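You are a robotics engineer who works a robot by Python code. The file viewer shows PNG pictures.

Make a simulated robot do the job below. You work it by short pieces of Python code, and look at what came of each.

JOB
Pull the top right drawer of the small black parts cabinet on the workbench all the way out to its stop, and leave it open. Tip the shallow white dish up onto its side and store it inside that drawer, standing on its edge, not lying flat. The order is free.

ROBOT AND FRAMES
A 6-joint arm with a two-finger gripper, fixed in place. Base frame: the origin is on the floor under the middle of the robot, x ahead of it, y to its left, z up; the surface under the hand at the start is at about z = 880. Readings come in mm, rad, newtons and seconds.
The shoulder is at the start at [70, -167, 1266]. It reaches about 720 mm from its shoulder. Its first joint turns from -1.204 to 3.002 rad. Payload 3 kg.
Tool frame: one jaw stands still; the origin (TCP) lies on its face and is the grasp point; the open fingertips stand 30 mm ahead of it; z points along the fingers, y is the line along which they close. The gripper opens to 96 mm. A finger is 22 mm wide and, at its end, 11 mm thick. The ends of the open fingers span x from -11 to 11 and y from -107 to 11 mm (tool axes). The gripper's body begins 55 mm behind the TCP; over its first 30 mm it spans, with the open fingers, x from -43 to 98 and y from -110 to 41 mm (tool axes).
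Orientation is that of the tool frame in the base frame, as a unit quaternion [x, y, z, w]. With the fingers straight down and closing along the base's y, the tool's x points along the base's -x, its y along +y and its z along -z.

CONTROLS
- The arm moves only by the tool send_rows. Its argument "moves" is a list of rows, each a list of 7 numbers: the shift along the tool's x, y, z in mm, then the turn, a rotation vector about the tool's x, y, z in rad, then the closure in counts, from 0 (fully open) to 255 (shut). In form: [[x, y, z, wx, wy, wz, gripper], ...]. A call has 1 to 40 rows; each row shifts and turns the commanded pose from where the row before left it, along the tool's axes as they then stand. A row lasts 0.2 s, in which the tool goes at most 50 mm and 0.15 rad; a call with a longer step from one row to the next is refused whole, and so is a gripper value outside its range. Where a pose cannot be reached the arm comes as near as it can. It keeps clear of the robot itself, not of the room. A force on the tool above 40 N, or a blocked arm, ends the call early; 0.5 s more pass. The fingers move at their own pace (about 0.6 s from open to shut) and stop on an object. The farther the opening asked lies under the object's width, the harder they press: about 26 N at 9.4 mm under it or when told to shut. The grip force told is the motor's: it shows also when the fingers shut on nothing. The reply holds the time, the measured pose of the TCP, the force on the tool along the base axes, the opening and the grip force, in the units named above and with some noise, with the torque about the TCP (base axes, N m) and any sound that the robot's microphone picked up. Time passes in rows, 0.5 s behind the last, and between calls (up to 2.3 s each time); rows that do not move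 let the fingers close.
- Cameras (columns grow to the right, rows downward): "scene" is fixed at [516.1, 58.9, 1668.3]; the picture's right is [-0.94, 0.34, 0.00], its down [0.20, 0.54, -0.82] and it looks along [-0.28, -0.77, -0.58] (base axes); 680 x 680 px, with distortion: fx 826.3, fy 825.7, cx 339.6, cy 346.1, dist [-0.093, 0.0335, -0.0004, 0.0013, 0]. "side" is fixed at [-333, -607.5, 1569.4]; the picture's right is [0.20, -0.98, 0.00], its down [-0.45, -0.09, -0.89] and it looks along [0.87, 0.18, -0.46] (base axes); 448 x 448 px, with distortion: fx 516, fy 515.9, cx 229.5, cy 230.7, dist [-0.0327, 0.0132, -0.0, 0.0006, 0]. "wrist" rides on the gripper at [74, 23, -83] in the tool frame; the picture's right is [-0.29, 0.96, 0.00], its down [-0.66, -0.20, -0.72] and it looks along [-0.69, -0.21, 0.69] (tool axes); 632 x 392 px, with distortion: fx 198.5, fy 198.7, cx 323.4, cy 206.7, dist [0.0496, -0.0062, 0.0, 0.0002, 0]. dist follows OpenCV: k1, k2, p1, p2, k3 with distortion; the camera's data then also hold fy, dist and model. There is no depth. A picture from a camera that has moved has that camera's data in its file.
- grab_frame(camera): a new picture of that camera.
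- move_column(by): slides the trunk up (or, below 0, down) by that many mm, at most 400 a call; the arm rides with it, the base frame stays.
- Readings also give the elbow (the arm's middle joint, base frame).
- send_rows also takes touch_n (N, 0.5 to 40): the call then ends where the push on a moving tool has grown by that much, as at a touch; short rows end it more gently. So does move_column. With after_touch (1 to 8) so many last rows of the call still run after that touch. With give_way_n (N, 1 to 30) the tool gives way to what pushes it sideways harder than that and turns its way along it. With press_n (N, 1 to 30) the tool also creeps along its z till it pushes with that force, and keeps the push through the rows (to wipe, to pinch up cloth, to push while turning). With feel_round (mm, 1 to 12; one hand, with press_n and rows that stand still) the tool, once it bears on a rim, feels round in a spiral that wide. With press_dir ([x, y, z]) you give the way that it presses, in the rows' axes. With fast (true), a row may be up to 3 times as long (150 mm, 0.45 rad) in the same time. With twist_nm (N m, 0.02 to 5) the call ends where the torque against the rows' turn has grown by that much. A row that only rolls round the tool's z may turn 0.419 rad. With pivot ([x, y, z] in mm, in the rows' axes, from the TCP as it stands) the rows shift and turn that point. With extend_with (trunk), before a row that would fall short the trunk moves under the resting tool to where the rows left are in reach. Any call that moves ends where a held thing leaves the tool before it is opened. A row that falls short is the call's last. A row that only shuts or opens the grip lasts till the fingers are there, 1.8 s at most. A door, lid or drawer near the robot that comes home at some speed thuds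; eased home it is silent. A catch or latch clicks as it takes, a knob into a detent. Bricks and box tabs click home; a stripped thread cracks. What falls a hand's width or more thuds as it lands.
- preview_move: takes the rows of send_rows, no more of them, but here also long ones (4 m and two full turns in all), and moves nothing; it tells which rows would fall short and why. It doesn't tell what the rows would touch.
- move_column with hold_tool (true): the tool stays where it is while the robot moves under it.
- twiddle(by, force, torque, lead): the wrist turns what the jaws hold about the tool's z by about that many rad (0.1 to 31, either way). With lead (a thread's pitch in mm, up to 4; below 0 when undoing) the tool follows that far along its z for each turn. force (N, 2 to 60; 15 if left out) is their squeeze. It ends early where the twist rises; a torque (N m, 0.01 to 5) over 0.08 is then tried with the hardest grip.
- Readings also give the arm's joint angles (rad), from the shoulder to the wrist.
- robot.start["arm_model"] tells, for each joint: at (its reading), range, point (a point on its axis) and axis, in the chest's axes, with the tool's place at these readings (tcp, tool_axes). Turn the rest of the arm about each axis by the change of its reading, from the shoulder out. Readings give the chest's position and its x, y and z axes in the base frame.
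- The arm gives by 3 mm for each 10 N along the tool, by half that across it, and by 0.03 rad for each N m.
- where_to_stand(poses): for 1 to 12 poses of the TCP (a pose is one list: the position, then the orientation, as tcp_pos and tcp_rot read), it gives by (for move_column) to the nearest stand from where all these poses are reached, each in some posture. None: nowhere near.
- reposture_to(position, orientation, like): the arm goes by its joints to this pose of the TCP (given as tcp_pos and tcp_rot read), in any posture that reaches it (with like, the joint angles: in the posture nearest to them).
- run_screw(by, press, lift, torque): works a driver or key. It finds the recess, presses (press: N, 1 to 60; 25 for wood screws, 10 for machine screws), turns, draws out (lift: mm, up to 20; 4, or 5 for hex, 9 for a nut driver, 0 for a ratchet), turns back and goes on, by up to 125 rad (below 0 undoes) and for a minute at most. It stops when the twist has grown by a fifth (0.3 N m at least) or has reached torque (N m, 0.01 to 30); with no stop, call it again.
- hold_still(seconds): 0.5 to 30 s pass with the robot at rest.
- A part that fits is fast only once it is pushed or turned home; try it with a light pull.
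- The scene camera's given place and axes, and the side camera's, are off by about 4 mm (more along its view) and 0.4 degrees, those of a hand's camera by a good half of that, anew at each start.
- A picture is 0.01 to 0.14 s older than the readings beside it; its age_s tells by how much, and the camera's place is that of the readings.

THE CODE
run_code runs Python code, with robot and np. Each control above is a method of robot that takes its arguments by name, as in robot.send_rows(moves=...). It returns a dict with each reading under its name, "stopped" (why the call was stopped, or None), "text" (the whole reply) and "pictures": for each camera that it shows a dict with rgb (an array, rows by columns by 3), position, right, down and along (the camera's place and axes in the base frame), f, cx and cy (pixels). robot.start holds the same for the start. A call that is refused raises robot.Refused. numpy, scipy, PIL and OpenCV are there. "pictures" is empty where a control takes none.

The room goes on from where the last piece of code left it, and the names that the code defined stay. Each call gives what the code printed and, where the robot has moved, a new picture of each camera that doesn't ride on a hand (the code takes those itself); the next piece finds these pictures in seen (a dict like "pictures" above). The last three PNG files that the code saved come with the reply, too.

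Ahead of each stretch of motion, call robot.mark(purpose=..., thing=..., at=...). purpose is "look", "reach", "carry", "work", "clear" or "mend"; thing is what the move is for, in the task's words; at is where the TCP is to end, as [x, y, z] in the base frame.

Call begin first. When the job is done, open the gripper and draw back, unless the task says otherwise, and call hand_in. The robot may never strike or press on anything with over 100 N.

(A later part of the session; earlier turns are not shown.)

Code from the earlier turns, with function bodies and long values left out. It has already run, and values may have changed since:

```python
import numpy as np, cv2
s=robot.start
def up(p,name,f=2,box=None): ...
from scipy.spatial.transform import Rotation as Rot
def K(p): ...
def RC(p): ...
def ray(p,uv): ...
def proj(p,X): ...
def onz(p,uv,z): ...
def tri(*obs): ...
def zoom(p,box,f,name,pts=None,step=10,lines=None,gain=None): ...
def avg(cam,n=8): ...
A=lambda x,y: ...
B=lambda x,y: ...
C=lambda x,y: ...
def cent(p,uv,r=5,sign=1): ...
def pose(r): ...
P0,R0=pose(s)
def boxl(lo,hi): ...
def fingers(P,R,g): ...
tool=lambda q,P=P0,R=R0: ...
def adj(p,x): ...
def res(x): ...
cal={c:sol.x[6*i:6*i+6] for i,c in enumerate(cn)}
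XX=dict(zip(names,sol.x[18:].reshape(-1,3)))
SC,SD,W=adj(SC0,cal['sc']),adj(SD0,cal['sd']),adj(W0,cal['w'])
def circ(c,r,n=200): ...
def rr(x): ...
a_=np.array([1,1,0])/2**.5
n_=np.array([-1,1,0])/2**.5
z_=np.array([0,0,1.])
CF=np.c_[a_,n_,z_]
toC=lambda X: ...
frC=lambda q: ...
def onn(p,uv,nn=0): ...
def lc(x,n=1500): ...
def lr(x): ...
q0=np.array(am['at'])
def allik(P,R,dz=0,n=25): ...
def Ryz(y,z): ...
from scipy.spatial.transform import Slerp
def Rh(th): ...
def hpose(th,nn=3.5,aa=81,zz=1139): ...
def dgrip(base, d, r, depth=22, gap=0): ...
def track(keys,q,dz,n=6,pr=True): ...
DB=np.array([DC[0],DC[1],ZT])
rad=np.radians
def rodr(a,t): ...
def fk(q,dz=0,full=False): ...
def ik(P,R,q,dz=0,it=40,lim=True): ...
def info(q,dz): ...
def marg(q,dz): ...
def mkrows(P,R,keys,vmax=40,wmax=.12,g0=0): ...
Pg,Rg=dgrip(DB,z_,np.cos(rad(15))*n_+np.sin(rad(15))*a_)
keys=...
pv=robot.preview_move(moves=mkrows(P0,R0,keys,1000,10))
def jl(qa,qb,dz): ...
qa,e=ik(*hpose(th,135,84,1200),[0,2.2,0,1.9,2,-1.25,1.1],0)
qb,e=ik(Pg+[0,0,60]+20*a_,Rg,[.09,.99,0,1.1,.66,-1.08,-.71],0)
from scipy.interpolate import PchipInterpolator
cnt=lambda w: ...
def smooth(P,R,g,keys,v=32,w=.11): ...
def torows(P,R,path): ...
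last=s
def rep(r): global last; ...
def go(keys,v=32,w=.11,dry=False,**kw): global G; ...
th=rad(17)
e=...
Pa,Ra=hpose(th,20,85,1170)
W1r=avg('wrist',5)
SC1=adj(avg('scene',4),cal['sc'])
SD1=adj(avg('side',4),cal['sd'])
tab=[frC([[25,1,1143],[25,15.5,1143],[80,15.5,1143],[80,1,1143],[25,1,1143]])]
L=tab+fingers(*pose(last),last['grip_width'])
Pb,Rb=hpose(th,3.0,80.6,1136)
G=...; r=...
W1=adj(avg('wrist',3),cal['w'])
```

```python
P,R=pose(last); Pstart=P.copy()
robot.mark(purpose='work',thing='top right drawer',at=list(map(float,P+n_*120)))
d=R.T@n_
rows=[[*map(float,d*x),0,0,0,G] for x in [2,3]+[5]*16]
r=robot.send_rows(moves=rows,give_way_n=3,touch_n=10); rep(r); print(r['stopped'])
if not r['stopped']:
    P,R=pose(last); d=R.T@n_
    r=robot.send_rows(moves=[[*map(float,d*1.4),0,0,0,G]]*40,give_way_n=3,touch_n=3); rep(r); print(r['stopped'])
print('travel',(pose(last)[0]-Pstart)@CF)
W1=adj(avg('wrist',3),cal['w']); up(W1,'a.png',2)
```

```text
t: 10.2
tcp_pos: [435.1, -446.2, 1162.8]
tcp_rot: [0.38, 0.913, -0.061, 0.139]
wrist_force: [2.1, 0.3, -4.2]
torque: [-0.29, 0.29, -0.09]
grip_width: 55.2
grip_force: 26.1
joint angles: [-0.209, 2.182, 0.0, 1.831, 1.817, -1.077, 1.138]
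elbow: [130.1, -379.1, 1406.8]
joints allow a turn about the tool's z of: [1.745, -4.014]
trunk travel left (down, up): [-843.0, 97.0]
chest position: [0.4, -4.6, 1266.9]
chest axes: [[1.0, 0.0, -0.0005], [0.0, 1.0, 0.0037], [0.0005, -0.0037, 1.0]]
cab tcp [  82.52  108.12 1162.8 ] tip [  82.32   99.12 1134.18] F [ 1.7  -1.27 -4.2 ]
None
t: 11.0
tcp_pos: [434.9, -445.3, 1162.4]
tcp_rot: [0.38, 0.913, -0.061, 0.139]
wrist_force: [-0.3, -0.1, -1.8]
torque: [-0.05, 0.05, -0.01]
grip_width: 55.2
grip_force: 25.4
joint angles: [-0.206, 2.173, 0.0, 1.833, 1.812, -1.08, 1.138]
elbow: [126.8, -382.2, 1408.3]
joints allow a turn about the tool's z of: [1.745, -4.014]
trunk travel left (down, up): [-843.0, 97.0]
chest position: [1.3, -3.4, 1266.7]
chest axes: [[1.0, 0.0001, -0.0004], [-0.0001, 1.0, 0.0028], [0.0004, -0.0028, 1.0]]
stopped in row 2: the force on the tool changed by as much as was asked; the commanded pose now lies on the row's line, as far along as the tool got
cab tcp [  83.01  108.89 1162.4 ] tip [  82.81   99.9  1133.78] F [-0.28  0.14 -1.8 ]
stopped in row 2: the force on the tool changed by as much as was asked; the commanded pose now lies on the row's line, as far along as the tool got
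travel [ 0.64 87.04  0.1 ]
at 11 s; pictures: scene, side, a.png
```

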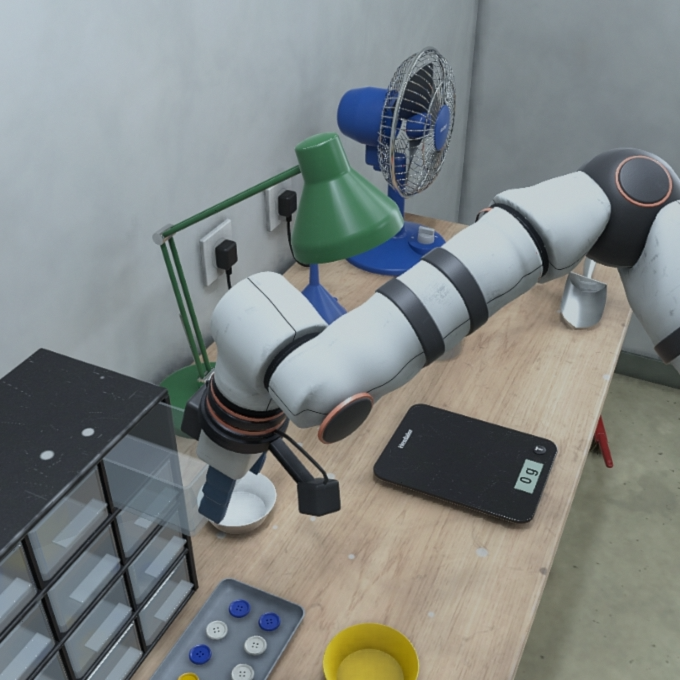

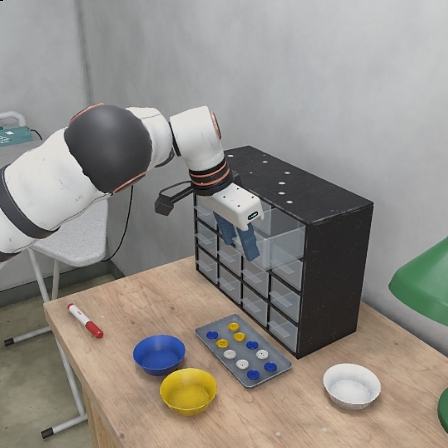

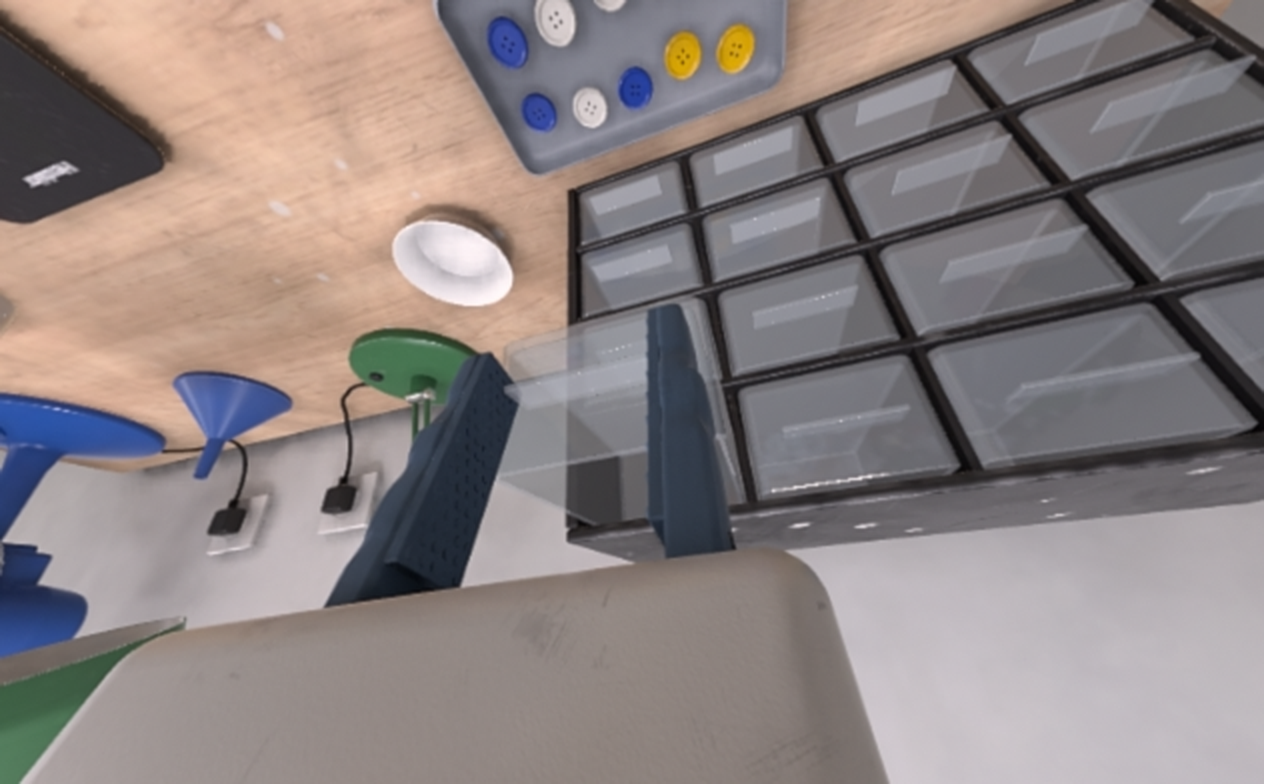

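```python
P,R=pose(last); d=R.T@n_
r=robot.send_rows(moves=[[*map(float,d*1.4),0,0,0,G]]*40,give_way_n=3,touch_n=6); rep(r)
print('travel',(pose(last)[0]-Pstart)@CF)
W1=adj(avg('wrist',3),cal['w']); up(W1,'a.png',2)
```

```text
t: 17.9
tcp_pos: [408.1, -418.4, 1163.8]
tcp_rot: [0.379, 0.913, -0.061, 0.14]
wrist_force: [2.8, 0.1, -0.4]
torque: [-0.07, -0.06, 0.0]
grip_width: 55.2
grip_force: 26.1
joint angles: [0.035, 1.899, 0.0, 2.047, 1.58, -1.365, 1.288]
elbow: [95.4, -416.0, 1351.6]
joints allow a turn about the tool's z of: [1.571, -4.189]
trunk travel left (down, up): [-843.0, 97.0]
chest position: [1.7, -3.2, 1265.2]
chest axes: [[1.0, 0.0, -0.0012], [0.0, 1.0, 0.0029], [0.0012, -0.0029, 1.0]]
stopped in row 33: the force on the tool changed by as much as was asked; the commanded pose now lies on the row's line, as far along as the tool got
cab tcp [  83.09  146.87 1163.8 ] tip [  82.91  137.81 1135.2 ] F [ 2.05 -1.91 -0.4 ]
travel [  0.71 125.02   1.5 ]
at 18 s; pictures: scene, side, a.png
```

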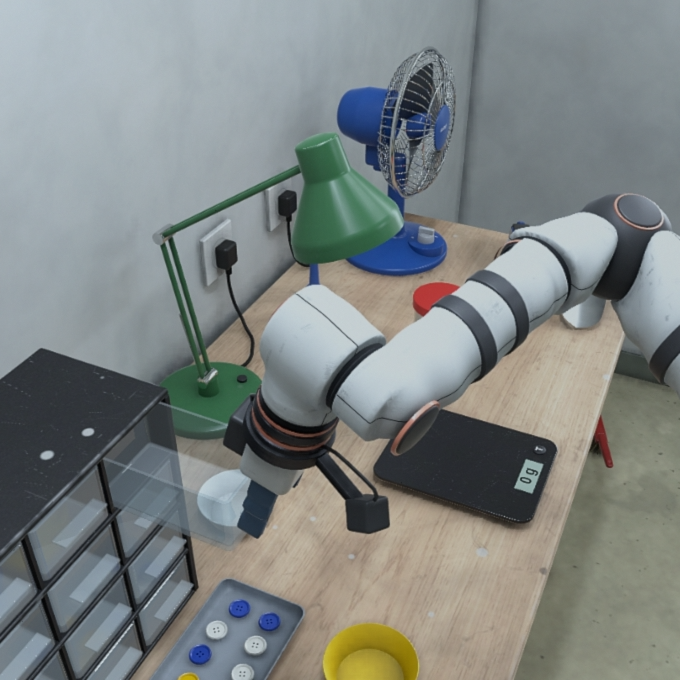

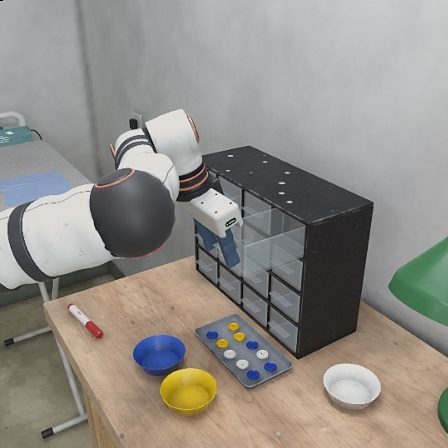

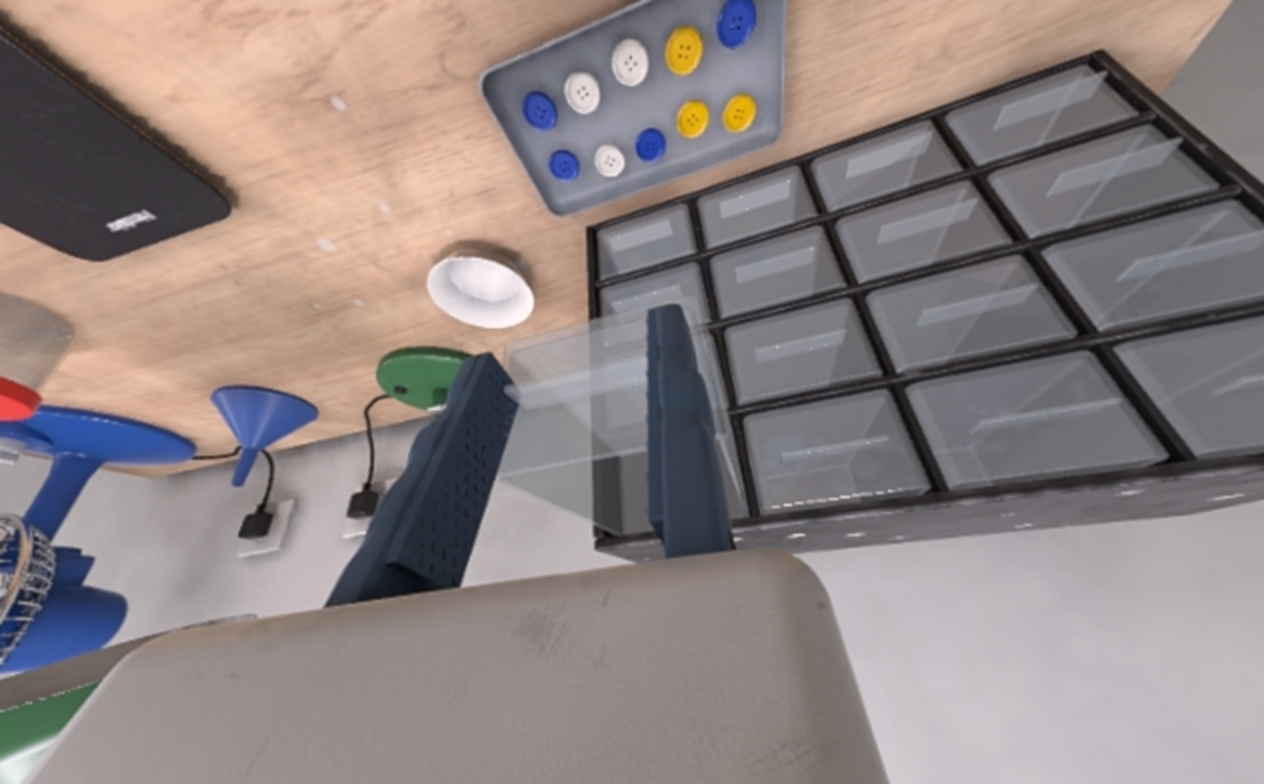

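```python
P,R=pose(last); d=R.T@n_
robot.mark(purpose='work',thing='top right drawer',at=list(map(float,P+n_*2)))
r=robot.send_rows(moves=[[*map(float,d*.7),0,0,0,G]]*3+[[0,0,0,0,0,0,G]]*2); rep(r)
print('travel',(pose(last)[0]-Pstart)@CF, np.array(r['mean force'])@CF)
SC1=adj(avg('scene',6),cal['sc']); SD1=adj(avg('side',6),cal['sd'])
L=[frC(l) for l in boxl((7,-25,1108),(99,126,1172))]
zoom(SC1,(70,370,290,570),5,'b.png',pts=proj(SC,[XX['spot1'],XX['topFR']])); zoom(SD1,(195,185,325,300),8,'c.png',lines=L)
```

```text
t: 19.0
tcp_pos: [408.1, -418.4, 1163.8]
tcp_rot: [0.379, 0.913, -0.061, 0.14]
wrist_force: [5.8, -3.6, -1.9]
mean force: [5.4, -3.96, -1.68]
torque: [-0.03, -0.06, 0.03]
grip_width: 55.2
grip_force: 25.8
joint angles: [0.047, 1.887, 0.0, 2.056, 1.571, -1.381, 1.293]
elbow: [93.1, -416.4, 1344.2]
joints allow a turn about the tool's z of: [1.571, -4.189]
trunk travel left (down, up): [-843.0, 97.0]
chest position: [1.8, -4.9, 1265.4]
chest axes: [[1.0, 0.0001, -0.0021], [-0.0001, 1.0, 0.0041], [0.0021, -0.0041, 1.0]]
cab tcp [  83.09  146.87 1163.8 ] tip [  82.91  137.81 1135.2 ] F [ 1.56 -6.65 -1.9 ]
travel [  0.71 125.02   1.5 ] [ 1.02 -6.62 -1.68]
at 19 s; pictures: scene, side, b.png, c.png
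```

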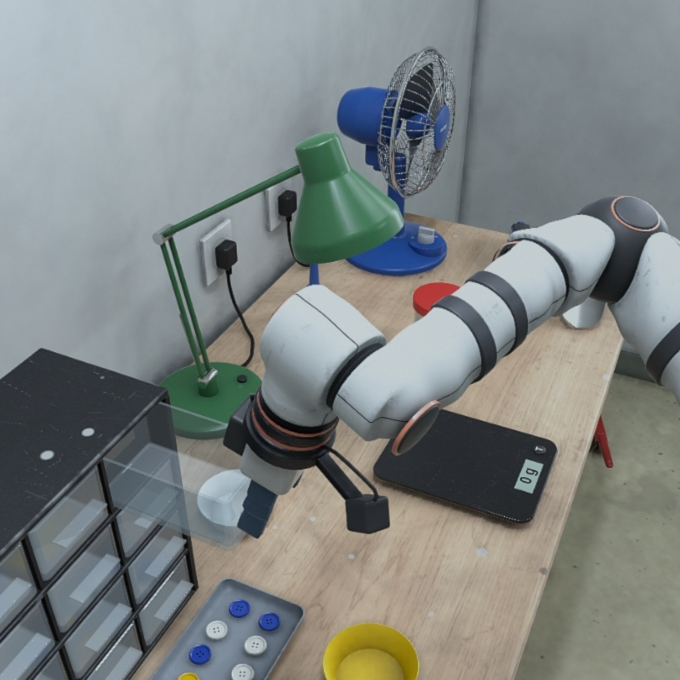

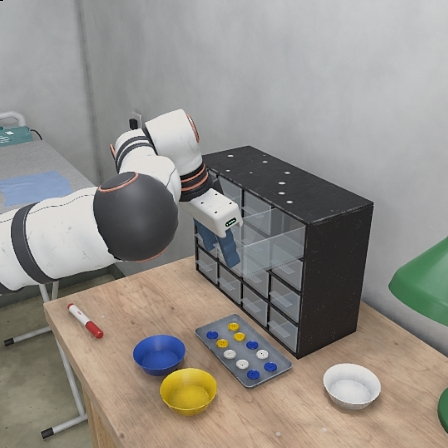

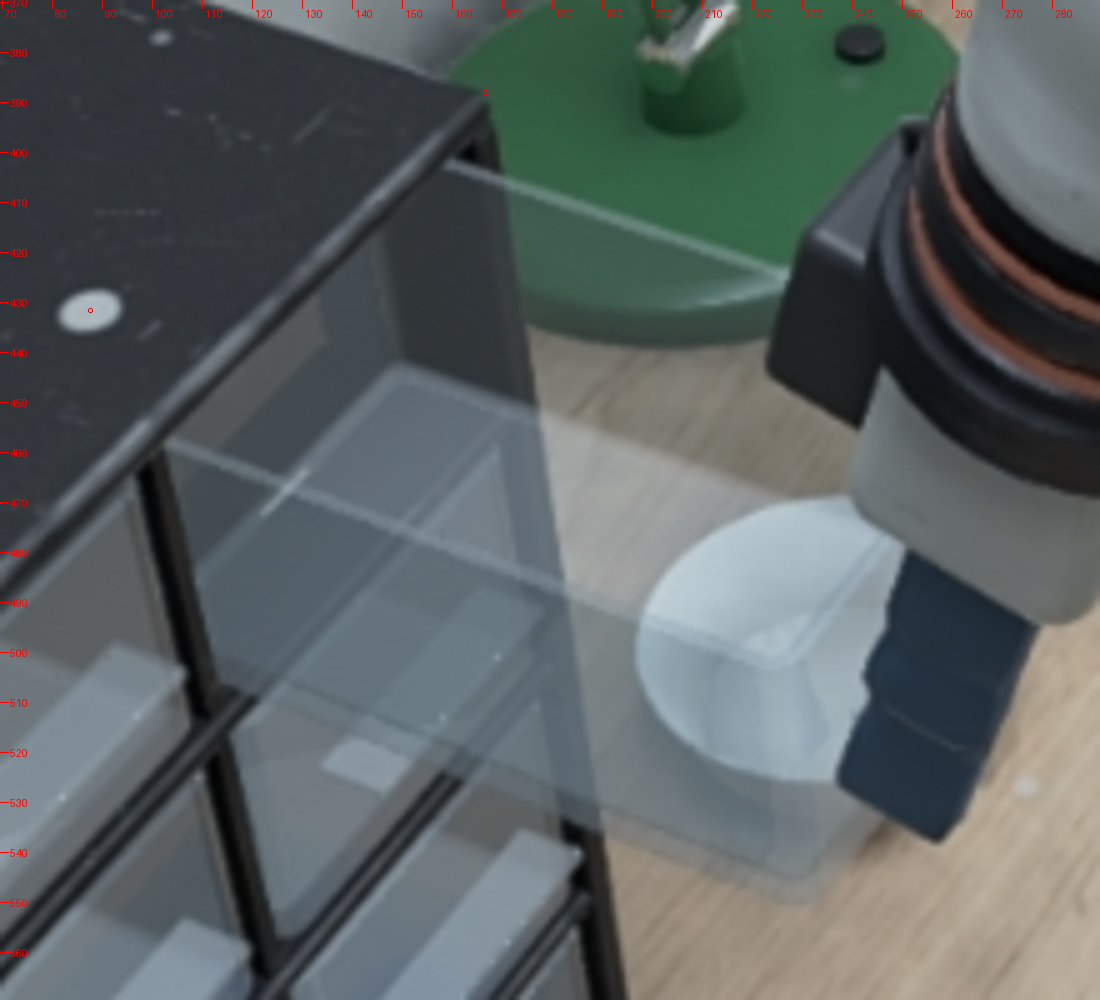

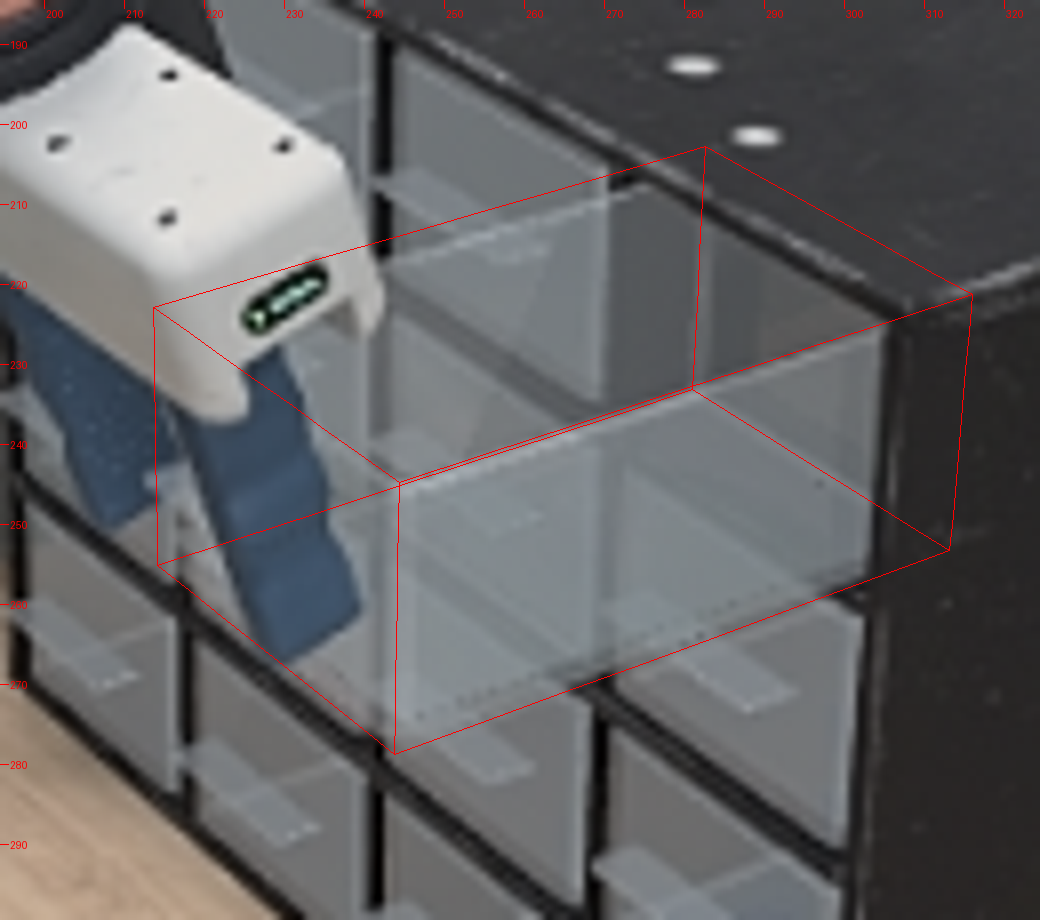

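```python
def axhit(p,uv,q,j=5):
    _,_,pts,axs=fk(np.array(q),0,True); o,d=ray(p,uv); x=np.linalg.lstsq(np.c_[axs[j],-d],o-pts[j],rcond=None); return x[0],np.sqrt(x[1])
qq=[-0.581, 2.491, 0.0, 1.243, 2.391, -1.016, 0.658]
print(axhit(SC,(186,361),qq),axhit(SD,(252.5,102),qq))
A2=lambda x,y:(70+x/5-.5,370+y/5-.5); B2=lambda x,y:(195+x/8-.5,185+y/8-.5)
for z in (1170,1171,1172):
    print(z,[toC(onz(SC,A2(*u),z))[:2] for u in [(460,167),(770,273),(180,446),(560,586),(700,637)]],[toC(onz(SD,B2(*u),z))[:2] for u in [(420,482),(860,335),(400,263),(620,197)]])
def gridbox(lo,hi,st=12):
    g=np.meshgrid(*[np.linspace(l,h,max(2,int((h-l)/st)+1)) for l,h in zip(lo,hi)]); return np.array([x.ravel() for x in g]).T
BODY=np.r_[gridbox((-22,-110,-105),(22,41,-55)),gridbox((-43,-30,-110),(0,25,-55)),gridbox((58,0,-110),(100,45,-65)),gridbox((-40,-40,-190),(40,40,-100))]
def sdb(X,lo,hi):
    d=np.maximum(np.array(lo)-X,X-np.array(hi)); return np.linalg.norm(np.maximum(d,0),axis=1)+np.minimum(d.max(1),0)
def obst(X):
    X=toC(X)
    return dict(cab=sdb(X,(0,-160,880),(400,0,1180)),tabs=np.minimum(sdb(X,(25,0,880),(380,16,1075)),sdb(X,(122,0,880),(380,16,1145))),drw=sdb(X,(7,0,1108),(99,141,1172)),lamp=np.minimum(np.linalg.norm(X-[-302,52,1218],axis=1)-72,np.linalg.norm(X-[-302,25,1290],axis=1)-50),table=X[:,2]-880,lbase=sdb(X,(-390,-230,880),(-220,-70,905)))
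def clear(q,dz,P=None,R=None,w=22,extra=None):
    p,r,pts,axs=fk(q,dz,True)
    if P is None: P,R=p,r
    parts=dict(body=(BODY@R.T+P,0),fing=(gridbox((-11,-w-11,-55),(11,11,30),8)@R.T+P,0),wrist=(np.linspace(pts[5]-axs[5]*45,pts[5]+axs[5]*15,5),45),fore=(np.r_[np.linspace(pts[4],pts[5]-axs[5]*30,10),np.linspace(pts[3],pts[4],4)],48))
    if extra is not None: parts['dish']=(extra@R.T+P,0)
    o=sorted((round(float(d.min()-rr_)),k+'-'+kk) for k,(X,rr_) in parts.items() for kk,d in obst(X).items())
    return o[:3]
def sim(path,q,dz,every=1,**kw):
    for i,(P,R,g) in enumerate(path):
        qn,e=ik(P,R,q,dz); dq=np.abs(qn-q).max(); q=qn
        if i%every==0 or i==len(path)-1: print(i,'e%.2f dq%.2f'%(e,dq),info(q,dz),'tip',toC(P+R@[0,0,30]).round(),clear(q,dz,P,R,96-g/255*96,**kw))
    return q
ps=rad(10); rdir=np.cos(ps)*n_+np.sin(ps)*a_
Pg,Rg=dgrip(DB,z_,rdir)
P,R=pose(last); qn=np.array(last['joint angles'])
def wpose(wr,R): return frC(wr)+R[:,2]*190,R
Rm=Ryz(n_+.6*a_,-z_-.3*n_-.1*a_)
keys=[(P+2.5*a_+8*z_,R,cnt(68)),(P+3*a_+2*n_+58*z_,R,cnt(68)),(*wpose([-35,105,1405],Rm),cnt(24))]
qa=sim(smooth(P,R,cnt(68),keys),qn,0)
Ppre=Pg-Rg[:,2]*45+Rg[:,1]*6
for Pq in (Ppre,Pg+[0,0,60],Pg+[0,0,60]+20*a_):
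    qb,e=ik(Pq,Rg,[.09,.99,0,1.1,.66,-1.08,-.71],0); print(info(qb,0),e)
for t in np.linspace(0,1,9): print(clear(qa+(qb-qa)*t,0))
```

```text
(array([-85.84, 522.24]), array([0.4])) (array([ 36.64, 807.83]), array([3.48]))
1170 [array([12.2 ,  1.32]), array([13.33, 71.01]), array([98.1 ,  1.18]), array([98.03, 81.02]), array([ 97.98, 108.74])] [array([  7.65, 120.4 ]), array([8.56, 5.18]), array([90.98, 67.08]), array([91.4 ,  5.73])]
1171 [array([13.17,  2.14]), array([14.3 , 71.68]), array([98.9,  2. ]), array([98.82, 81.68]), array([ 98.77, 109.34])] [array([  6.2 , 121.44]), array([7.1 , 6.52]), array([89.32, 68.26]), array([89.73,  7.06])]
1172 [array([14.14,  2.96]), array([15.26, 72.36]), array([99.69,  2.81]), array([99.62, 82.34]), array([ 99.57, 109.95])] [array([  4.74, 122.49]), array([5.65, 7.85]), array([87.66, 69.44]), array([88.07,  8.39])]
0 e0.00 dq0.12 [-0.01  2.01  2.01  1.67 -1.28  1.26] sv 0.21 elb [-127.  376. 1377.] wr [  87.  204. 1355.] tip [  85.  138. 1145.] [(-14, 'fing-drw'), (58, 'body-drw'), (114, 'fing-tabs')]
1 e0.00 dq0.12 [ 0.    2.12  1.97  1.79 -1.25  1.21] sv 0.26 elb [-117.  387. 1403.] wr [  87.  205. 1380.] tip [  86.  139. 1170.] [(-2, 'fing-drw'), (82, 'body-drw'), (118, 'fing-tabs')]
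2 e0.00 dq0.11 [ 0.01  2.22  1.93  1.91 -1.23  1.15] sv 0.31 elb [-107.  398. 1426.] wr [  87.  206. 1403.] tip [  86.  140. 1193.] [(20, 'fing-drw'), (105, 'body-drw'), (127, 'fing-tabs')]
3 e0.00 dq0.11 [-0.    2.23  1.92  1.92 -1.23  1.04] sv 0.31 elb [-105.  398. 1427.] wr [  87.  204. 1404.] tip [  84.  139. 1194.] [(20, 'fing-drw'), (105, 'body-drw'), (123, 'fing-cab')]
4 e0.00 dq0.12 [-0.    2.23  1.9   1.92 -1.25  0.92] sv 0.31 elb [-106.  397. 1426.] wr [  84.  200. 1404.] tip [  79.  136. 1194.] [(19, 'fing-drw'), (104, 'body-drw'), (114, 'fing-cab')]
5 e0.00 dq0.13 [-0.    2.2   1.88  1.9  -1.28  0.79] sv 0.30 elb [-109.  395. 1421.] wr [  78.  194. 1405.] tip [  71.  131. 1194.] [(18, 'fing-drw'), (103, 'body-drw'), (105, 'fing-cab')]
6 e0.00 dq0.13 [ 0.    2.17  1.84  1.88 -1.31  0.66] sv 0.29 elb [-113.  392. 1414.] wr [  69.  187. 1405.] tip [  61.  124. 1195.] [(18, 'fing-drw'), (95, 'fing-cab'), (100, 'body-drw')]
7 e0.00 dq0.14 [ 0.01  2.13  1.8   1.85 -1.35  0.52] sv 0.28 elb [-117.  389. 1405.] wr [  58.  177. 1405.] tip [  47.  115. 1195.] [(18, 'fing-drw'), (84, 'fing-cab'), (98, 'body-drw')]
8 e0.00 dq0.15 [ 0.01  2.09  1.75  1.81 -1.38  0.36] sv 0.27 elb [-121.  385. 1396.] wr [  44.  166. 1406.] tip [  31.  104. 1195.] [(18, 'fing-drw'), (73, 'fing-cab'), (95, 'body-drw')]
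9 e0.00 dq0.17 [ 0.01  2.06  1.68  1.79 -1.4   0.19] sv 0.25 elb [-124.  382. 1389.] wr [  28.  153. 1406.] tip [  13.   92. 1195.] [(19, 'fing-drw'), (63, 'fing-cab'), (92, 'body-drw')]
10 e0.00 dq0.18 [-0.01  2.04  1.59  1.77 -1.41  0.01] sv 0.24 elb [-124.  378. 1384.] wr [   9.  139. 1405.] tip [  -8.   77. 1195.] [(22, 'fing-drw'), (56, 'fing-cab'), (91, 'body-drw')]
11 e0.00 dq0.20 [-0.06  2.04  1.47  1.79 -1.39 -0.19] sv 0.24 elb [-119.  374. 1383.] wr [ -12.  123. 1405.] tip [ -31.   60. 1195.] [(31, 'fing-drw'), (56, 'fing-cab'), (93, 'body-drw')]
12 e0.00 dq0.15 [-0.12  2.06  1.38  1.82 -1.37 -0.34] sv 0.23 elb [-113.  371. 1384.] wr [ -27.  111. 1405.] tip [ -47.   48. 1195.] [(44, 'fing-drw'), (59, 'fing-cab'), (94, 'body-drw')]
13 e0.00 dq0.08 [-0.15  2.07  1.32  1.85 -1.35 -0.42] sv 0.23 elb [-109.  369. 1386.] wr [ -35.  105. 1405.] tip [ -56.   42. 1195.] [(52, 'fing-drw'), (61, 'fing-cab'), (95, 'body-drw')]
[-0.59  1.53  1.5   1.15 -0.74 -0.45] sv 0.01 elb [-152.  367. 1242.] wr [ -65.  139. 1116.] 0.19109977425757255
[-0.42  1.48  1.33  1.19 -0.83 -0.65] sv 0.02 elb [-152.  369. 1233.] wr [ -99.  114. 1145.] 0.050194142962324224
[-0.51  1.55  1.4   1.19 -0.78 -0.53] sv 0.02 elb [-149.  363. 1249.] wr [ -79.  118. 1146.] 0.001018883302549284
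[(52, 'fing-drw'), (61, 'fing-cab'), (95, 'body-drw')]
[(53, 'fing-drw'), (58, 'fing-cab'), (64, 'body-drw')]
[(37, 'body-drw'), (49, 'body-cab'), (55, 'fing-drw')]
[(21, 'body-drw'), (34, 'body-cab'), (56, 'fing-drw')]
[(19, 'body-drw'), (36, 'body-cab'), (44, 'wrist-drw')]
[(17, 'wrist-drw'), (22, 'body-drw'), (24, 'fore-drw')]
[(0, 'wrist-drw'), (9, 'fore-drw'), (26, 'body-drw')]
[(4, 'wrist-drw'), (11, 'fore-drw'), (32, 'body-drw')]
[(14, 'wrist-drw'), (20, 'fore-drw'), (41, 'body-drw')]
at 19 s; pictures: none, as the robot has not moved
```

```python
for psd in (-20,-10,0,10):
  for dz in (0,20,40,60,80):
    ps=rad(psd); Pg,Rg=dgrip(DB,z_,np.cos(ps)*n_+np.sin(ps)*a_)
    q,e=ik(Pg,Rg,[.09,.99,0,1.1,.66,-1.08,-.71],dz); q2,e2=ik(Pg+[0,0,40],Rg,q,dz)
    print(psd,dz,'%.2f'%e,info(q,dz),clear(q,dz)[1:],'| %.2f %.2f'%(e2,marg(q2,dz)[0]),clear(q2,dz)[:2])
# overlay of the arm model
p,r_,pts,axs=fk(np.array(last['joint angles']),0,True)
def sph(c,r,cam):
    d=c-cam['position'];d/=np.linalg.norm(d);u=np.cross(d,z_);u/=np.linalg.norm(u);v=np.cross(d,u);t=np.linspace(0,6.29,30)
    return c+r*(np.outer(np.cos(t),u)+np.outer(np.sin(t),v))
L=[sph(c,45,SC) for c in np.linspace(pts[5]-axs[5]*45,pts[5]+axs[5]*15,3)]+[sph(c,48,SC) for c in np.r_[np.linspace(pts[4],pts[5]-axs[5]*30,4),np.linspace(pts[3],pts[4],2)]]
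zoom(SC1,(180,150,680,560),2,'a.png',lines=L,step=50)
```

```text
-20 0 0.00 [ 0.03  1.16  0.89  1.34 -0.89 -1.83] sv 0.12 elb [-127.  372. 1162.] wr [-172.  112. 1087.] [(68, 'body-table'), (69, 'wrist-lamp')] | 0.00 0.08 [(41, 'wrist-lamp'), (45, 'fing-table')]
-20 20 0.00 [ 0.18  1.07  0.74  1.25 -0.9  -1.93] sv 0.10 elb [-106.  366. 1167.] wr [-172.  112. 1087.] [(68, 'body-table'), (69, 'wrist-lamp')] | 0.00 0.12 [(42, 'wrist-lamp'), (45, 'fing-table')]
-20 40 0.05 [ 0.39  0.99  0.51  1.16 -0.9  -2.1 ] sv 0.03 elb [ -76.  352. 1183.] wr [-170.  114. 1086.] [(66, 'body-table'), (73, 'wrist-lamp')] | 0.00 0.12 [(42, 'wrist-lamp'), (45, 'fing-table')]
-20 60 0.03 [ 0.58  0.93  0.27  1.1  -0.84 -2.26] sv 0.04 elb [ -51.  338. 1210.] wr [-166.  121. 1089.] [(70, 'body-table'), (78, 'wrist-lamp')] | 0.00 0.09 [(45, 'fing-table'), (48, 'wrist-lamp')]
-20 80 0.16 [ 0.55  0.88  0.26  1.13 -0.86 -2.29] sv 0.05 elb [ -44.  342. 1219.] wr [-152.  131. 1083.] [(62, 'body-table'), (70, 'body-cab')] | 0.03 0.01 [(44, 'fing-table'), (47, 'wrist-lamp')]
-10 0 0.00 [-0.12  1.19  1.06  1.22 -0.82 -1.42] sv 0.14 elb [-140.  381. 1165.] wr [-149.  119. 1087.] [(68, 'body-table'), (70, 'wrist-drw')] | 0.03 0.03 [(43, 'fing-table'), (63, 'wrist-lamp')]
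-10 20 0.00 [ 0.    1.09  0.95  1.14 -0.84 -1.51] sv 0.15 elb [-124.  380. 1165.] wr [-149.  119. 1087.] [(68, 'body-table'), (69, 'wrist-drw')] | 0.00 0.11 [(45, 'fing-table'), (60, 'wrist-lamp')]
-10 40 0.00 [ 0.13  1.01  0.82  1.08 -0.84 -1.61] sv 0.13 elb [-104.  375. 1171.] wr [-148.  119. 1087.] [(68, 'body-table'), (68, 'wrist-drw')] | 0.00 0.14 [(45, 'fing-table'), (60, 'wrist-lamp')]
-10 60 0.00 [ 0.3   0.93  0.61  1.02 -0.81 -1.77] sv 0.07 elb [ -76.  364. 1185.] wr [-148.  119. 1087.] [(67, 'wrist-drw'), (68, 'body-table')] | 0.00 0.15 [(45, 'fing-table'), (61, 'wrist-lamp')]
-10 80 0.05 [ 0.18  0.9   0.74  1.04 -0.81 -1.69] sv 0.12 elb [ -84.  380. 1190.] wr [-133.  132. 1083.] [(52, 'wrist-drw'), (63, 'body-table')] | 0.00 0.13 [(45, 'fing-table'), (61, 'wrist-lamp')]
0 0 0.00 [-0.13  1.16  1.13  1.03 -0.86 -1.1 ] sv 0.16 elb [-139.  385. 1158.] wr [-124.  121. 1087.] [(51, 'wrist-drw'), (60, 'fore-drw')] | 0.03 0.00 [(43, 'fing-table'), (48, 'wrist-drw')]
0 20 0.00 [-0.03  1.06  1.04  0.96 -0.86 -1.18] sv 0.17 elb [-124.  385. 1158.] wr [-124.  121. 1087.] [(49, 'wrist-drw'), (59, 'fore-drw')] | 0.00 0.12 [(45, 'fing-table'), (48, 'wrist-drw')]
0 40 0.00 [ 0.08  0.98  0.93  0.9  -0.85 -1.26] sv 0.16 elb [-106.  383. 1163.] wr [-124.  121. 1087.] [(48, 'wrist-drw'), (58, 'fore-drw')] | 0.00 0.16 [(45, 'fing-table'), (46, 'wrist-drw')]
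0 60 0.00 [ 0.19  0.91  0.78  0.85 -0.82 -1.37] sv 0.13 elb [ -84.  377. 1174.] wr [-124.  121. 1087.] [(46, 'wrist-drw'), (56, 'fore-drw')] | 0.00 0.17 [(45, 'fing-table'), (45, 'wrist-drw')]
0 80 0.00 [ 0.39  0.84  0.51  0.81 -0.75 -1.55] sv 0.05 elb [ -52.  361. 1195.] wr [-124.  121. 1087.] [(44, 'wrist-drw'), (50, 'fore-drw')] | 0.00 0.16 [(44, 'wrist-drw'), (45, 'fing-table')]
10 0 0.00 [-0.05  1.09  1.15  0.84 -0.96 -0.87] sv 0.19 elb [-127.  385. 1142.] wr [-100.  119. 1087.] [(32, 'wrist-drw'), (39, 'fore-drw')] | 0.00 0.10 [(28, 'wrist-drw'), (37, 'fore-drw')]
10 20 0.00 [ 0.04  1.    1.05  0.77 -0.94 -0.94] sv 0.19 elb [-112.  385. 1146.] wr [-100.  119. 1087.] [(30, 'wrist-drw'), (38, 'fore-drw')] | 0.00 0.16 [(26, 'wrist-drw'), (35, 'fore-drw')]
10 40 0.00 [ 0.12  0.93  0.94  0.72 -0.91 -1.01] sv 0.18 elb [ -95.  383. 1154.] wr [-100.  119. 1087.] [(29, 'wrist-drw'), (37, 'fore-drw')] | 0.00 0.19 [(24, 'wrist-drw'), (34, 'fore-drw')]
10 60 0.00 [ 0.22  0.87  0.8   0.67 -0.86 -1.09] sv 0.15 elb [ -75.  378. 1166.] wr [-100.  119. 1087.] [(27, 'wrist-drw'), (35, 'fore-drw')] | 0.00 0.19 [(23, 'wrist-drw'), (33, 'fore-drw')]
10 80 0.00 [ 0.36  0.8   0.59  0.63 -0.78 -1.21] sv 0.09 elb [ -48.  367. 1185.] wr [-100.  119. 1087.] [(25, 'wrist-drw'), (32, 'fore-drw')] | 0.00 0.18 [(21, 'wrist-drw'), (32, 'fore-drw')]
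at 19 s; pictures: a.png
```

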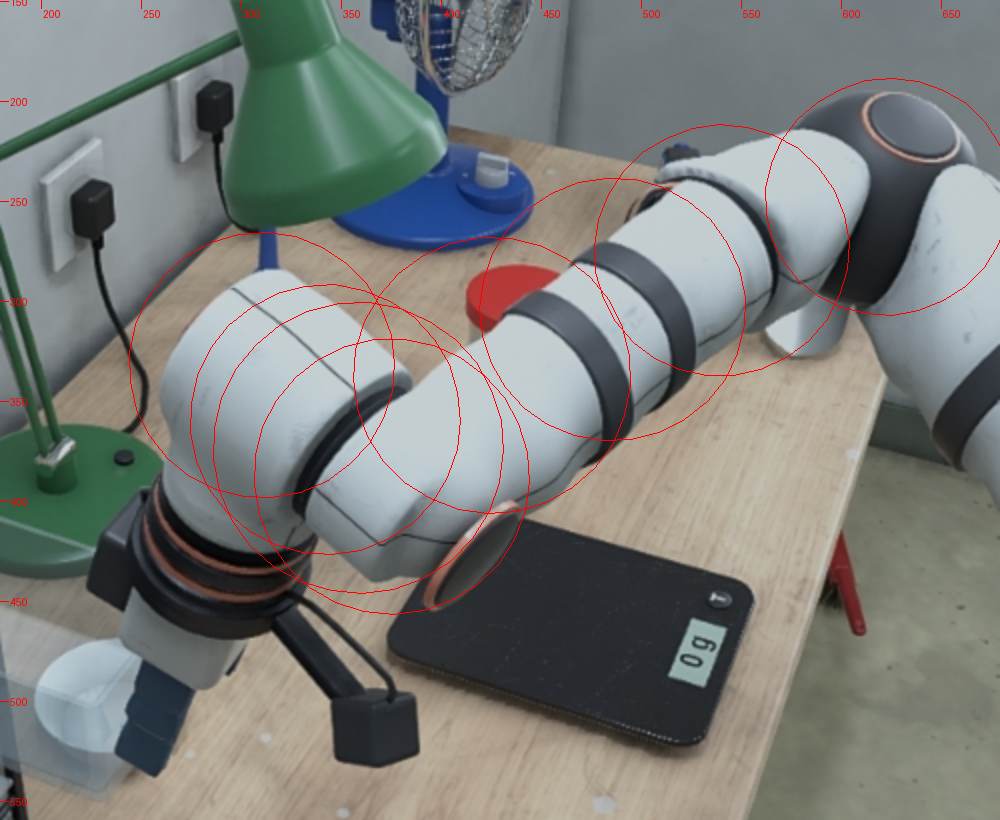

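```python
def clear(q,dz,P=None,R=None,w=22,extra=None):
    p,r,pts,axs=fk(q,dz,True)
    if P is None: P,R=p,r
    mid=pts[4]+(pts[5]-pts[4])*.35
    parts=dict(body=(BODY@R.T+P,0),fing=(gridbox((-11,-w-11,-55),(11,11,30),8)@R.T+P,0),wrist=(np.linspace(pts[5]-axs[5]*48,pts[5]+axs[5]*10,5),45),fore=(np.r_[np.linspace(mid,pts[5]-axs[5]*50,10),np.linspace(pts[3],pts[4],4),np.linspace(mid,pts[4],4)],47))
    if extra is not None: parts['dish']=(extra@R.T+P,0)
    o=sorted((round(float(d.min()-rr_)),k+'-'+kk) for k,(X,rr_) in parts.items() for kk,d in obst(X).items())
    return o[:2]
dz=40
Pg,Rg=dgrip(DB,z_,n_)
P,R=pose(last); P=P+3*a_+48*z_
qn,e=ik(P,R,last['joint angles'],dz)
Rm=Ryz(n_+.15*a_,-z_-.3*n_-.05*a_)
keys=[(P+2*n_+15*z_-3*a_,R,cnt(68)),(*wpose([0,115,1410],Ryz(n_+a_,-z_-.25*n_)),cnt(45)),(*wpose([-100,80,1405],Rm),cnt(24))]
qa=sim(smooth(P,R,cnt(68),keys),qn,dz,2)
Ppre=Pg+[0,0,45]+n_*10
qb,e=ik(Ppre,Rg,[.09,.99,0,1.1,.66,-1.08,-.71],dz); print(info(qb,dz),e)
for t in np.linspace(0,1,9): print(clear(qa+(qb-qa)*t,dz),toC(fk(qa+(qb-qa)*t,dz)[0]).round())
```

```text
0 e0.00 dq0.04 [ 0.02  2.03  2.    1.7  -1.29  1.25] sv 0.22 elb [-127.  380. 1423.] wr [  85.  206. 1405.] tip [  84.  139. 1196.] [(22, 'fing-drw'), (107, 'body-drw')]
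2 e0.00 dq0.14 [ 0.08  1.94  1.97  1.66 -1.39  1.03] sv 0.18 elb [-137.  377. 1401.] wr [  71.  197. 1409.] tip [  71.  133. 1198.] [(23, 'fing-drw'), (108, 'body-drw')]
4 e0.00 dq0.18 [ 0.04  1.93  1.84  1.69 -1.38  0.69] sv 0.19 elb [-136.  374. 1399.] wr [  49.  171. 1409.] tip [  49.  110. 1198.] [(22, 'fing-drw'), (82, 'fing-cab')]
6 e0.00 dq0.19 [-0.07  2.    1.65  1.8  -1.3   0.31] sv 0.23 elb [-122.  371. 1414.] wr [  24.  138. 1410.] tip [  24.   82. 1197.] [(21, 'fing-drw'), (53, 'fing-cab')]
8 e0.00 dq0.18 [-0.17  2.05  1.47  1.9  -1.26 -0.06] sv 0.24 elb [-109.  366. 1420.] wr [  -3.  113. 1410.] tip [  -3.   60. 1197.] [(23, 'fing-drw'), (42, 'fing-cab')]
10 e0.00 dq0.16 [-0.2   2.03  1.35  1.89 -1.27 -0.38] sv 0.21 elb [-109.  362. 1414.] wr [ -30.  100. 1409.] tip [ -35.   43. 1196.] [(35, 'fing-drw'), (47, 'fing-cab')]
12 e0.00 dq0.17 [-0.24  2.    1.22  1.89 -1.26 -0.71] sv 0.19 elb [-110.  359. 1406.] wr [ -63.   88. 1407.] tip [ -71.   29. 1195.] [(67, 'fing-drw'), (68, 'fing-cab')]
14 e0.00 dq0.12 [-0.28  1.99  1.09  1.92 -1.25 -1.01] sv 0.16 elb [-108.  355. 1401.] wr [ -93.   81. 1405.] tip [-104.   19. 1195.] [(53, 'body-lamp'), (95, 'fing-cab')]
15 e0.00 dq0.06 [-0.3   1.99  1.06  1.93 -1.25 -1.07] sv 0.16 elb [-107.  354. 1400.] wr [-100.   80. 1405.] tip [-111.   17. 1195.] [(47, 'body-lamp'), (102, 'fing-cab')]
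[-0.35  1.29  1.25  1.13 -0.75 -0.95] sv 0.12 elb [-156.  386. 1227.] wr [-124.  131. 1132.] 5.2743787174443236e-05
[(47, 'body-lamp'), (102, 'fing-cab')] [-109.   25. 1223.]
[(20, 'body-lamp'), (100, 'fing-lamp')] [-123.   21. 1189.]
[(3, 'body-lamp'), (91, 'fing-lamp')] [-133.   18. 1154.]
[(-1, 'body-lamp'), (72, 'wrist-lamp')] [-140.   18. 1120.]
[(2, 'body-lamp'), (57, 'wrist-lamp')] [-144.   19. 1086.]
[(19, 'body-lamp'), (50, 'wrist-lamp')] [-144.   23. 1053.]
[(46, 'body-lamp'), (49, 'fore-drw')] [-141.   29. 1021.]
[(47, 'fore-drw'), (51, 'wrist-drw')] [-135.   36.  991.]
[(45, 'fore-drw'), (49, 'wrist-drw')] [-125.   46.  962.]
at 19 s; pictures: none, as the robot has not moved
```

```python
out=[]
for off in ([0,0,45],[0,0,60],[-8,-5,50]):
  Ppre=Pg+CF@off
  qb,e=ik(Ppre,Rg,[.09,.99,0,1.1,.66,-1.08,-.71],dz)
  for wa,wn in ((-10,125),(-25,115),(-40,108),(-55,100),(-70,92)):
    for yaw in (20,40,60):
        Rm=Ryz(np.cos(rad(yaw))*n_+np.sin(rad(yaw))*a_,-z_-.25*n_-.1*a_)
        Pm,_=wpose([wa,wn,1405],Rm)
        qa,e=ik(Pm,Rm,[-.2,2.05,0,1.3,1.9,-1.27,-.4],dz)
        c=[clear(qa+(qb-qa)*t,dz)[0] for t in np.linspace(0,1,11)]
        out.append((min(c),off,wa,wn,yaw,round(e,3),round(marg(qa,dz)[0],2),round(marg(qb,dz)[0],2)))
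for o in sorted(out,reverse=True)[:14]: print(o)
```

```text
((44, 'fore-drw'), [-8, -5, 50], -55, 100, 60, np.float64(0.0), np.float64(0.17), np.float64(0.15))
((40, 'fore-drw'), [0, 0, 45], -70, 92, 60, np.float64(0.0), np.float64(0.17), np.float64(0.15))
((39, 'fore-drw'), [-8, -5, 50], -40, 108, 60, np.float64(0.0), np.float64(0.17), np.float64(0.15))
((39, 'fore-drw'), [-8, -5, 50], -40, 108, 40, np.float64(0.0), np.float64(0.17), np.float64(0.15))
((38, 'fore-drw'), [0, 0, 60], -70, 92, 60, np.float64(0.0), np.float64(0.17), np.float64(0.12))
((38, 'body-lamp'), [0, 0, 60], -70, 92, 40, np.float64(0.0), np.float64(0.17), np.float64(0.12))
((38, 'body-lamp'), [-8, -5, 50], -70, 92, 60, np.float64(0.0), np.float64(0.17), np.float64(0.15))
((36, 'fore-drw'), [0, 0, 45], -55, 100, 60, np.float64(0.0), np.float64(0.17), np.float64(0.15))
((36, 'fore-drw'), [0, 0, 45], -55, 100, 40, np.float64(0.0), np.float64(0.17), np.float64(0.15))
((36, 'fore-drw'), [-8, -5, 50], -25, 115, 60, np.float64(0.0), np.float64(0.17), np.float64(0.15))
((36, 'fore-drw'), [-8, -5, 50], -25, 115, 40, np.float64(0.0), np.float64(0.17), np.float64(0.15))
((36, 'fore-drw'), [-8, -5, 50], -25, 115, 20, np.float64(0.0), np.float64(0.17), np.float64(0.15))
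((36, 'body-lamp'), [-8, -5, 50], -40, 108, 20, np.float64(0.0), np.float64(0.17), np.float64(0.15))
((36, 'body-lamp'), [-8, -5, 50], -55, 100, 40, np.float64(0.0), np.float64(0.17), np.float64(0.15))
at 19 s; pictures: none, as the robot has not moved
```

```python
dz=45
P,R=pose(last); P=P+3*a_+80*z_
qn,e=ik(P,R,[0,2.2,0,1.9,1.9,-1.2,1.1],dz); print(info(qn,dz),e)
Rm=Ryz(np.cos(rad(50))*n_+np.sin(rad(50))*a_,-z_-.35*n_-.15*a_)
Pm,_=wpose([-50,105,1410],Rm)
qb,e=ik(Pm,Rm,[.8,1.1,0,1.2,.9,-1.8,-.3],dz); print(info(qb,dz),e)
for t in np.linspace(0,1,7): print(clear(qn+(qb-qn)*t,dz,w=68),toC(fk(qn+(qb-qn)*t,dz)[0]).round())
R2=Ryz(np.cos(rad(30))*n_+np.sin(rad(30))*a_,-z_-.42*n_-.03*a_)
Ppre=Pg+CF@[0,8,42]
keys=[(*wpose([-112,98,1250],R2),cnt(30)),(Ppre,Rg,cnt(30))]
q=sim(smooth(Pm,Rm,cnt(68),keys),qb,dz)
```

```text
[-0.    2.13  1.97  1.8  -1.25  1.21] sv 0.27 elb [-116.  387. 1450.] wr [  87.  204. 1425.] 3.167948952602604e-05
[ 0.81  1.12  1.28  0.6  -1.96 -0.37] sv 0.19 elb [ -73.  325. 1252.] wr [ -50.  105. 1410.] 8.55534657804232e-06
[(40, 'fing-drw'), (125, 'body-drw')] [  86.  147. 1244.]
[(75, 'fing-drw'), (109, 'fing-cab')] [  49.  103. 1280.]
[(95, 'fing-drw'), (109, 'fing-cab')] [   4.   72. 1300.]
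[(104, 'fing-drw'), (105, 'fing-cab')] [ -39.   51. 1301.]
[(95, 'body-lamp'), (97, 'fing-lamp')] [ -71.   41. 1285.]
[(79, 'body-lamp'), (83, 'fing-lamp')] [ -84.   38. 1260.]
[(76, 'fing-cab'), (79, 'fing-drw')] [ -77.   43. 1232.]
0 e0.00 dq0.09 [ 0.72  1.17  1.3   0.69 -1.91 -0.34] sv 0.16 elb [ -87.  331. 1252.] wr [ -55.  104. 1399.] tip [ -84.   31. 1194.] [(76, 'fing-cab'), (78, 'fing-drw')]
1 e0.00 dq0.20 [ 0.52  1.29  1.33  0.88 -1.76 -0.29] sv 0.11 elb [-114.  343. 1261.] wr [ -64.  101. 1378.] tip [ -90.   27. 1173.] [(79, 'body-lamp'), (79, 'fing-cab')]
2 e0.03 dq0.21 [ 0.32  1.38  1.35  1.04 -1.59 -0.27] sv 0.07 elb [-131.  353. 1271.] wr [ -67.   98. 1348.] tip [ -99.   21. 1143.] [(66, 'body-lamp'), (67, 'body-drw')]
3 e0.06 dq0.28 [ 0.03  1.53  1.3   1.26 -1.32 -0.31] sv 0.00 elb [-144.  359. 1300.] wr [ -87.   92. 1319.] tip [-107.   17. 1114.] [(61, 'body-drw'), (61, 'body-lamp')]
4 e0.07 dq0.45 [-0.41  1.79  1.32  1.6  -0.94 -0.26] sv 0.12 elb [-126.  349. 1351.] wr [ -67.   89. 1285.] tip [-113.   15. 1087.] [(57, 'body-lamp'), (59, 'fore-drw')]
5 e0.05 dq0.18 [-0.29  1.61  1.31  1.45 -1.   -0.38] sv 0.03 elb [-143.  358. 1313.] wr [ -90.   94. 1259.] tip [-117.   13. 1061.] [(47, 'fore-drw'), (50, 'wrist-drw')]
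6 e0.04 dq0.34 [ 0.03  1.31  1.25  1.11 -1.19 -0.55] sv 0.11 elb [-137.  364. 1243.] wr [ -91.   94. 1234.] tip [-119.   13. 1036.] [(28, 'fore-drw'), (31, 'wrist-drw')]
7 e0.02 dq0.43 [-0.4   1.55  1.26  1.41 -0.83 -0.57] sv 0.00 elb [-148.  362. 1295.] wr [-114.  103. 1213.] tip [-121.   14. 1013.] [(38, 'fore-drw'), (41, 'wrist-drw')]
8 e0.00 dq0.18 [-0.26  1.39  1.23  1.23 -0.9  -0.71] sv 0.08 elb [-151.  372. 1257.] wr [-118.  108. 1191.] tip [-123.   16.  991.] [(36, 'fore-drw'), (40, 'wrist-drw')]
9 e0.00 dq0.11 [-0.23  1.31  1.22  1.16 -0.88 -0.82] sv 0.11 elb [-150.  377. 1238.] wr [-121.  113. 1169.] tip [-124.   19.  970.] [(38, 'fore-drw'), (42, 'wrist-drw')]
10 e0.00 dq0.10 [-0.23  1.25  1.2   1.11 -0.84 -0.92] sv 0.13 elb [-149.  382. 1224.] wr [-123.  121. 1148.] tip [-124.   24.  950.] [(40, 'fore-drw'), (44, 'wrist-drw')]
11 e0.00 dq0.06 [-0.24  1.22  1.2   1.08 -0.81 -0.99] sv 0.15 elb [-149.  386. 1217.] wr [-124.  126. 1135.] tip [-125.   28.  938.] [(42, 'fore-drw'), (45, 'wrist-drw')]
12 e0.00 dq0.03 [-0.24  1.21  1.2   1.07 -0.8  -1.02] sv 0.15 elb [-149.  388. 1213.] wr [-124.  129. 1129.] tip [-125.   30.  932.] [(43, 'fore-drw'), (46, 'wrist-drw')]
at 19 s; pictures: none, as the robot has not moved
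```

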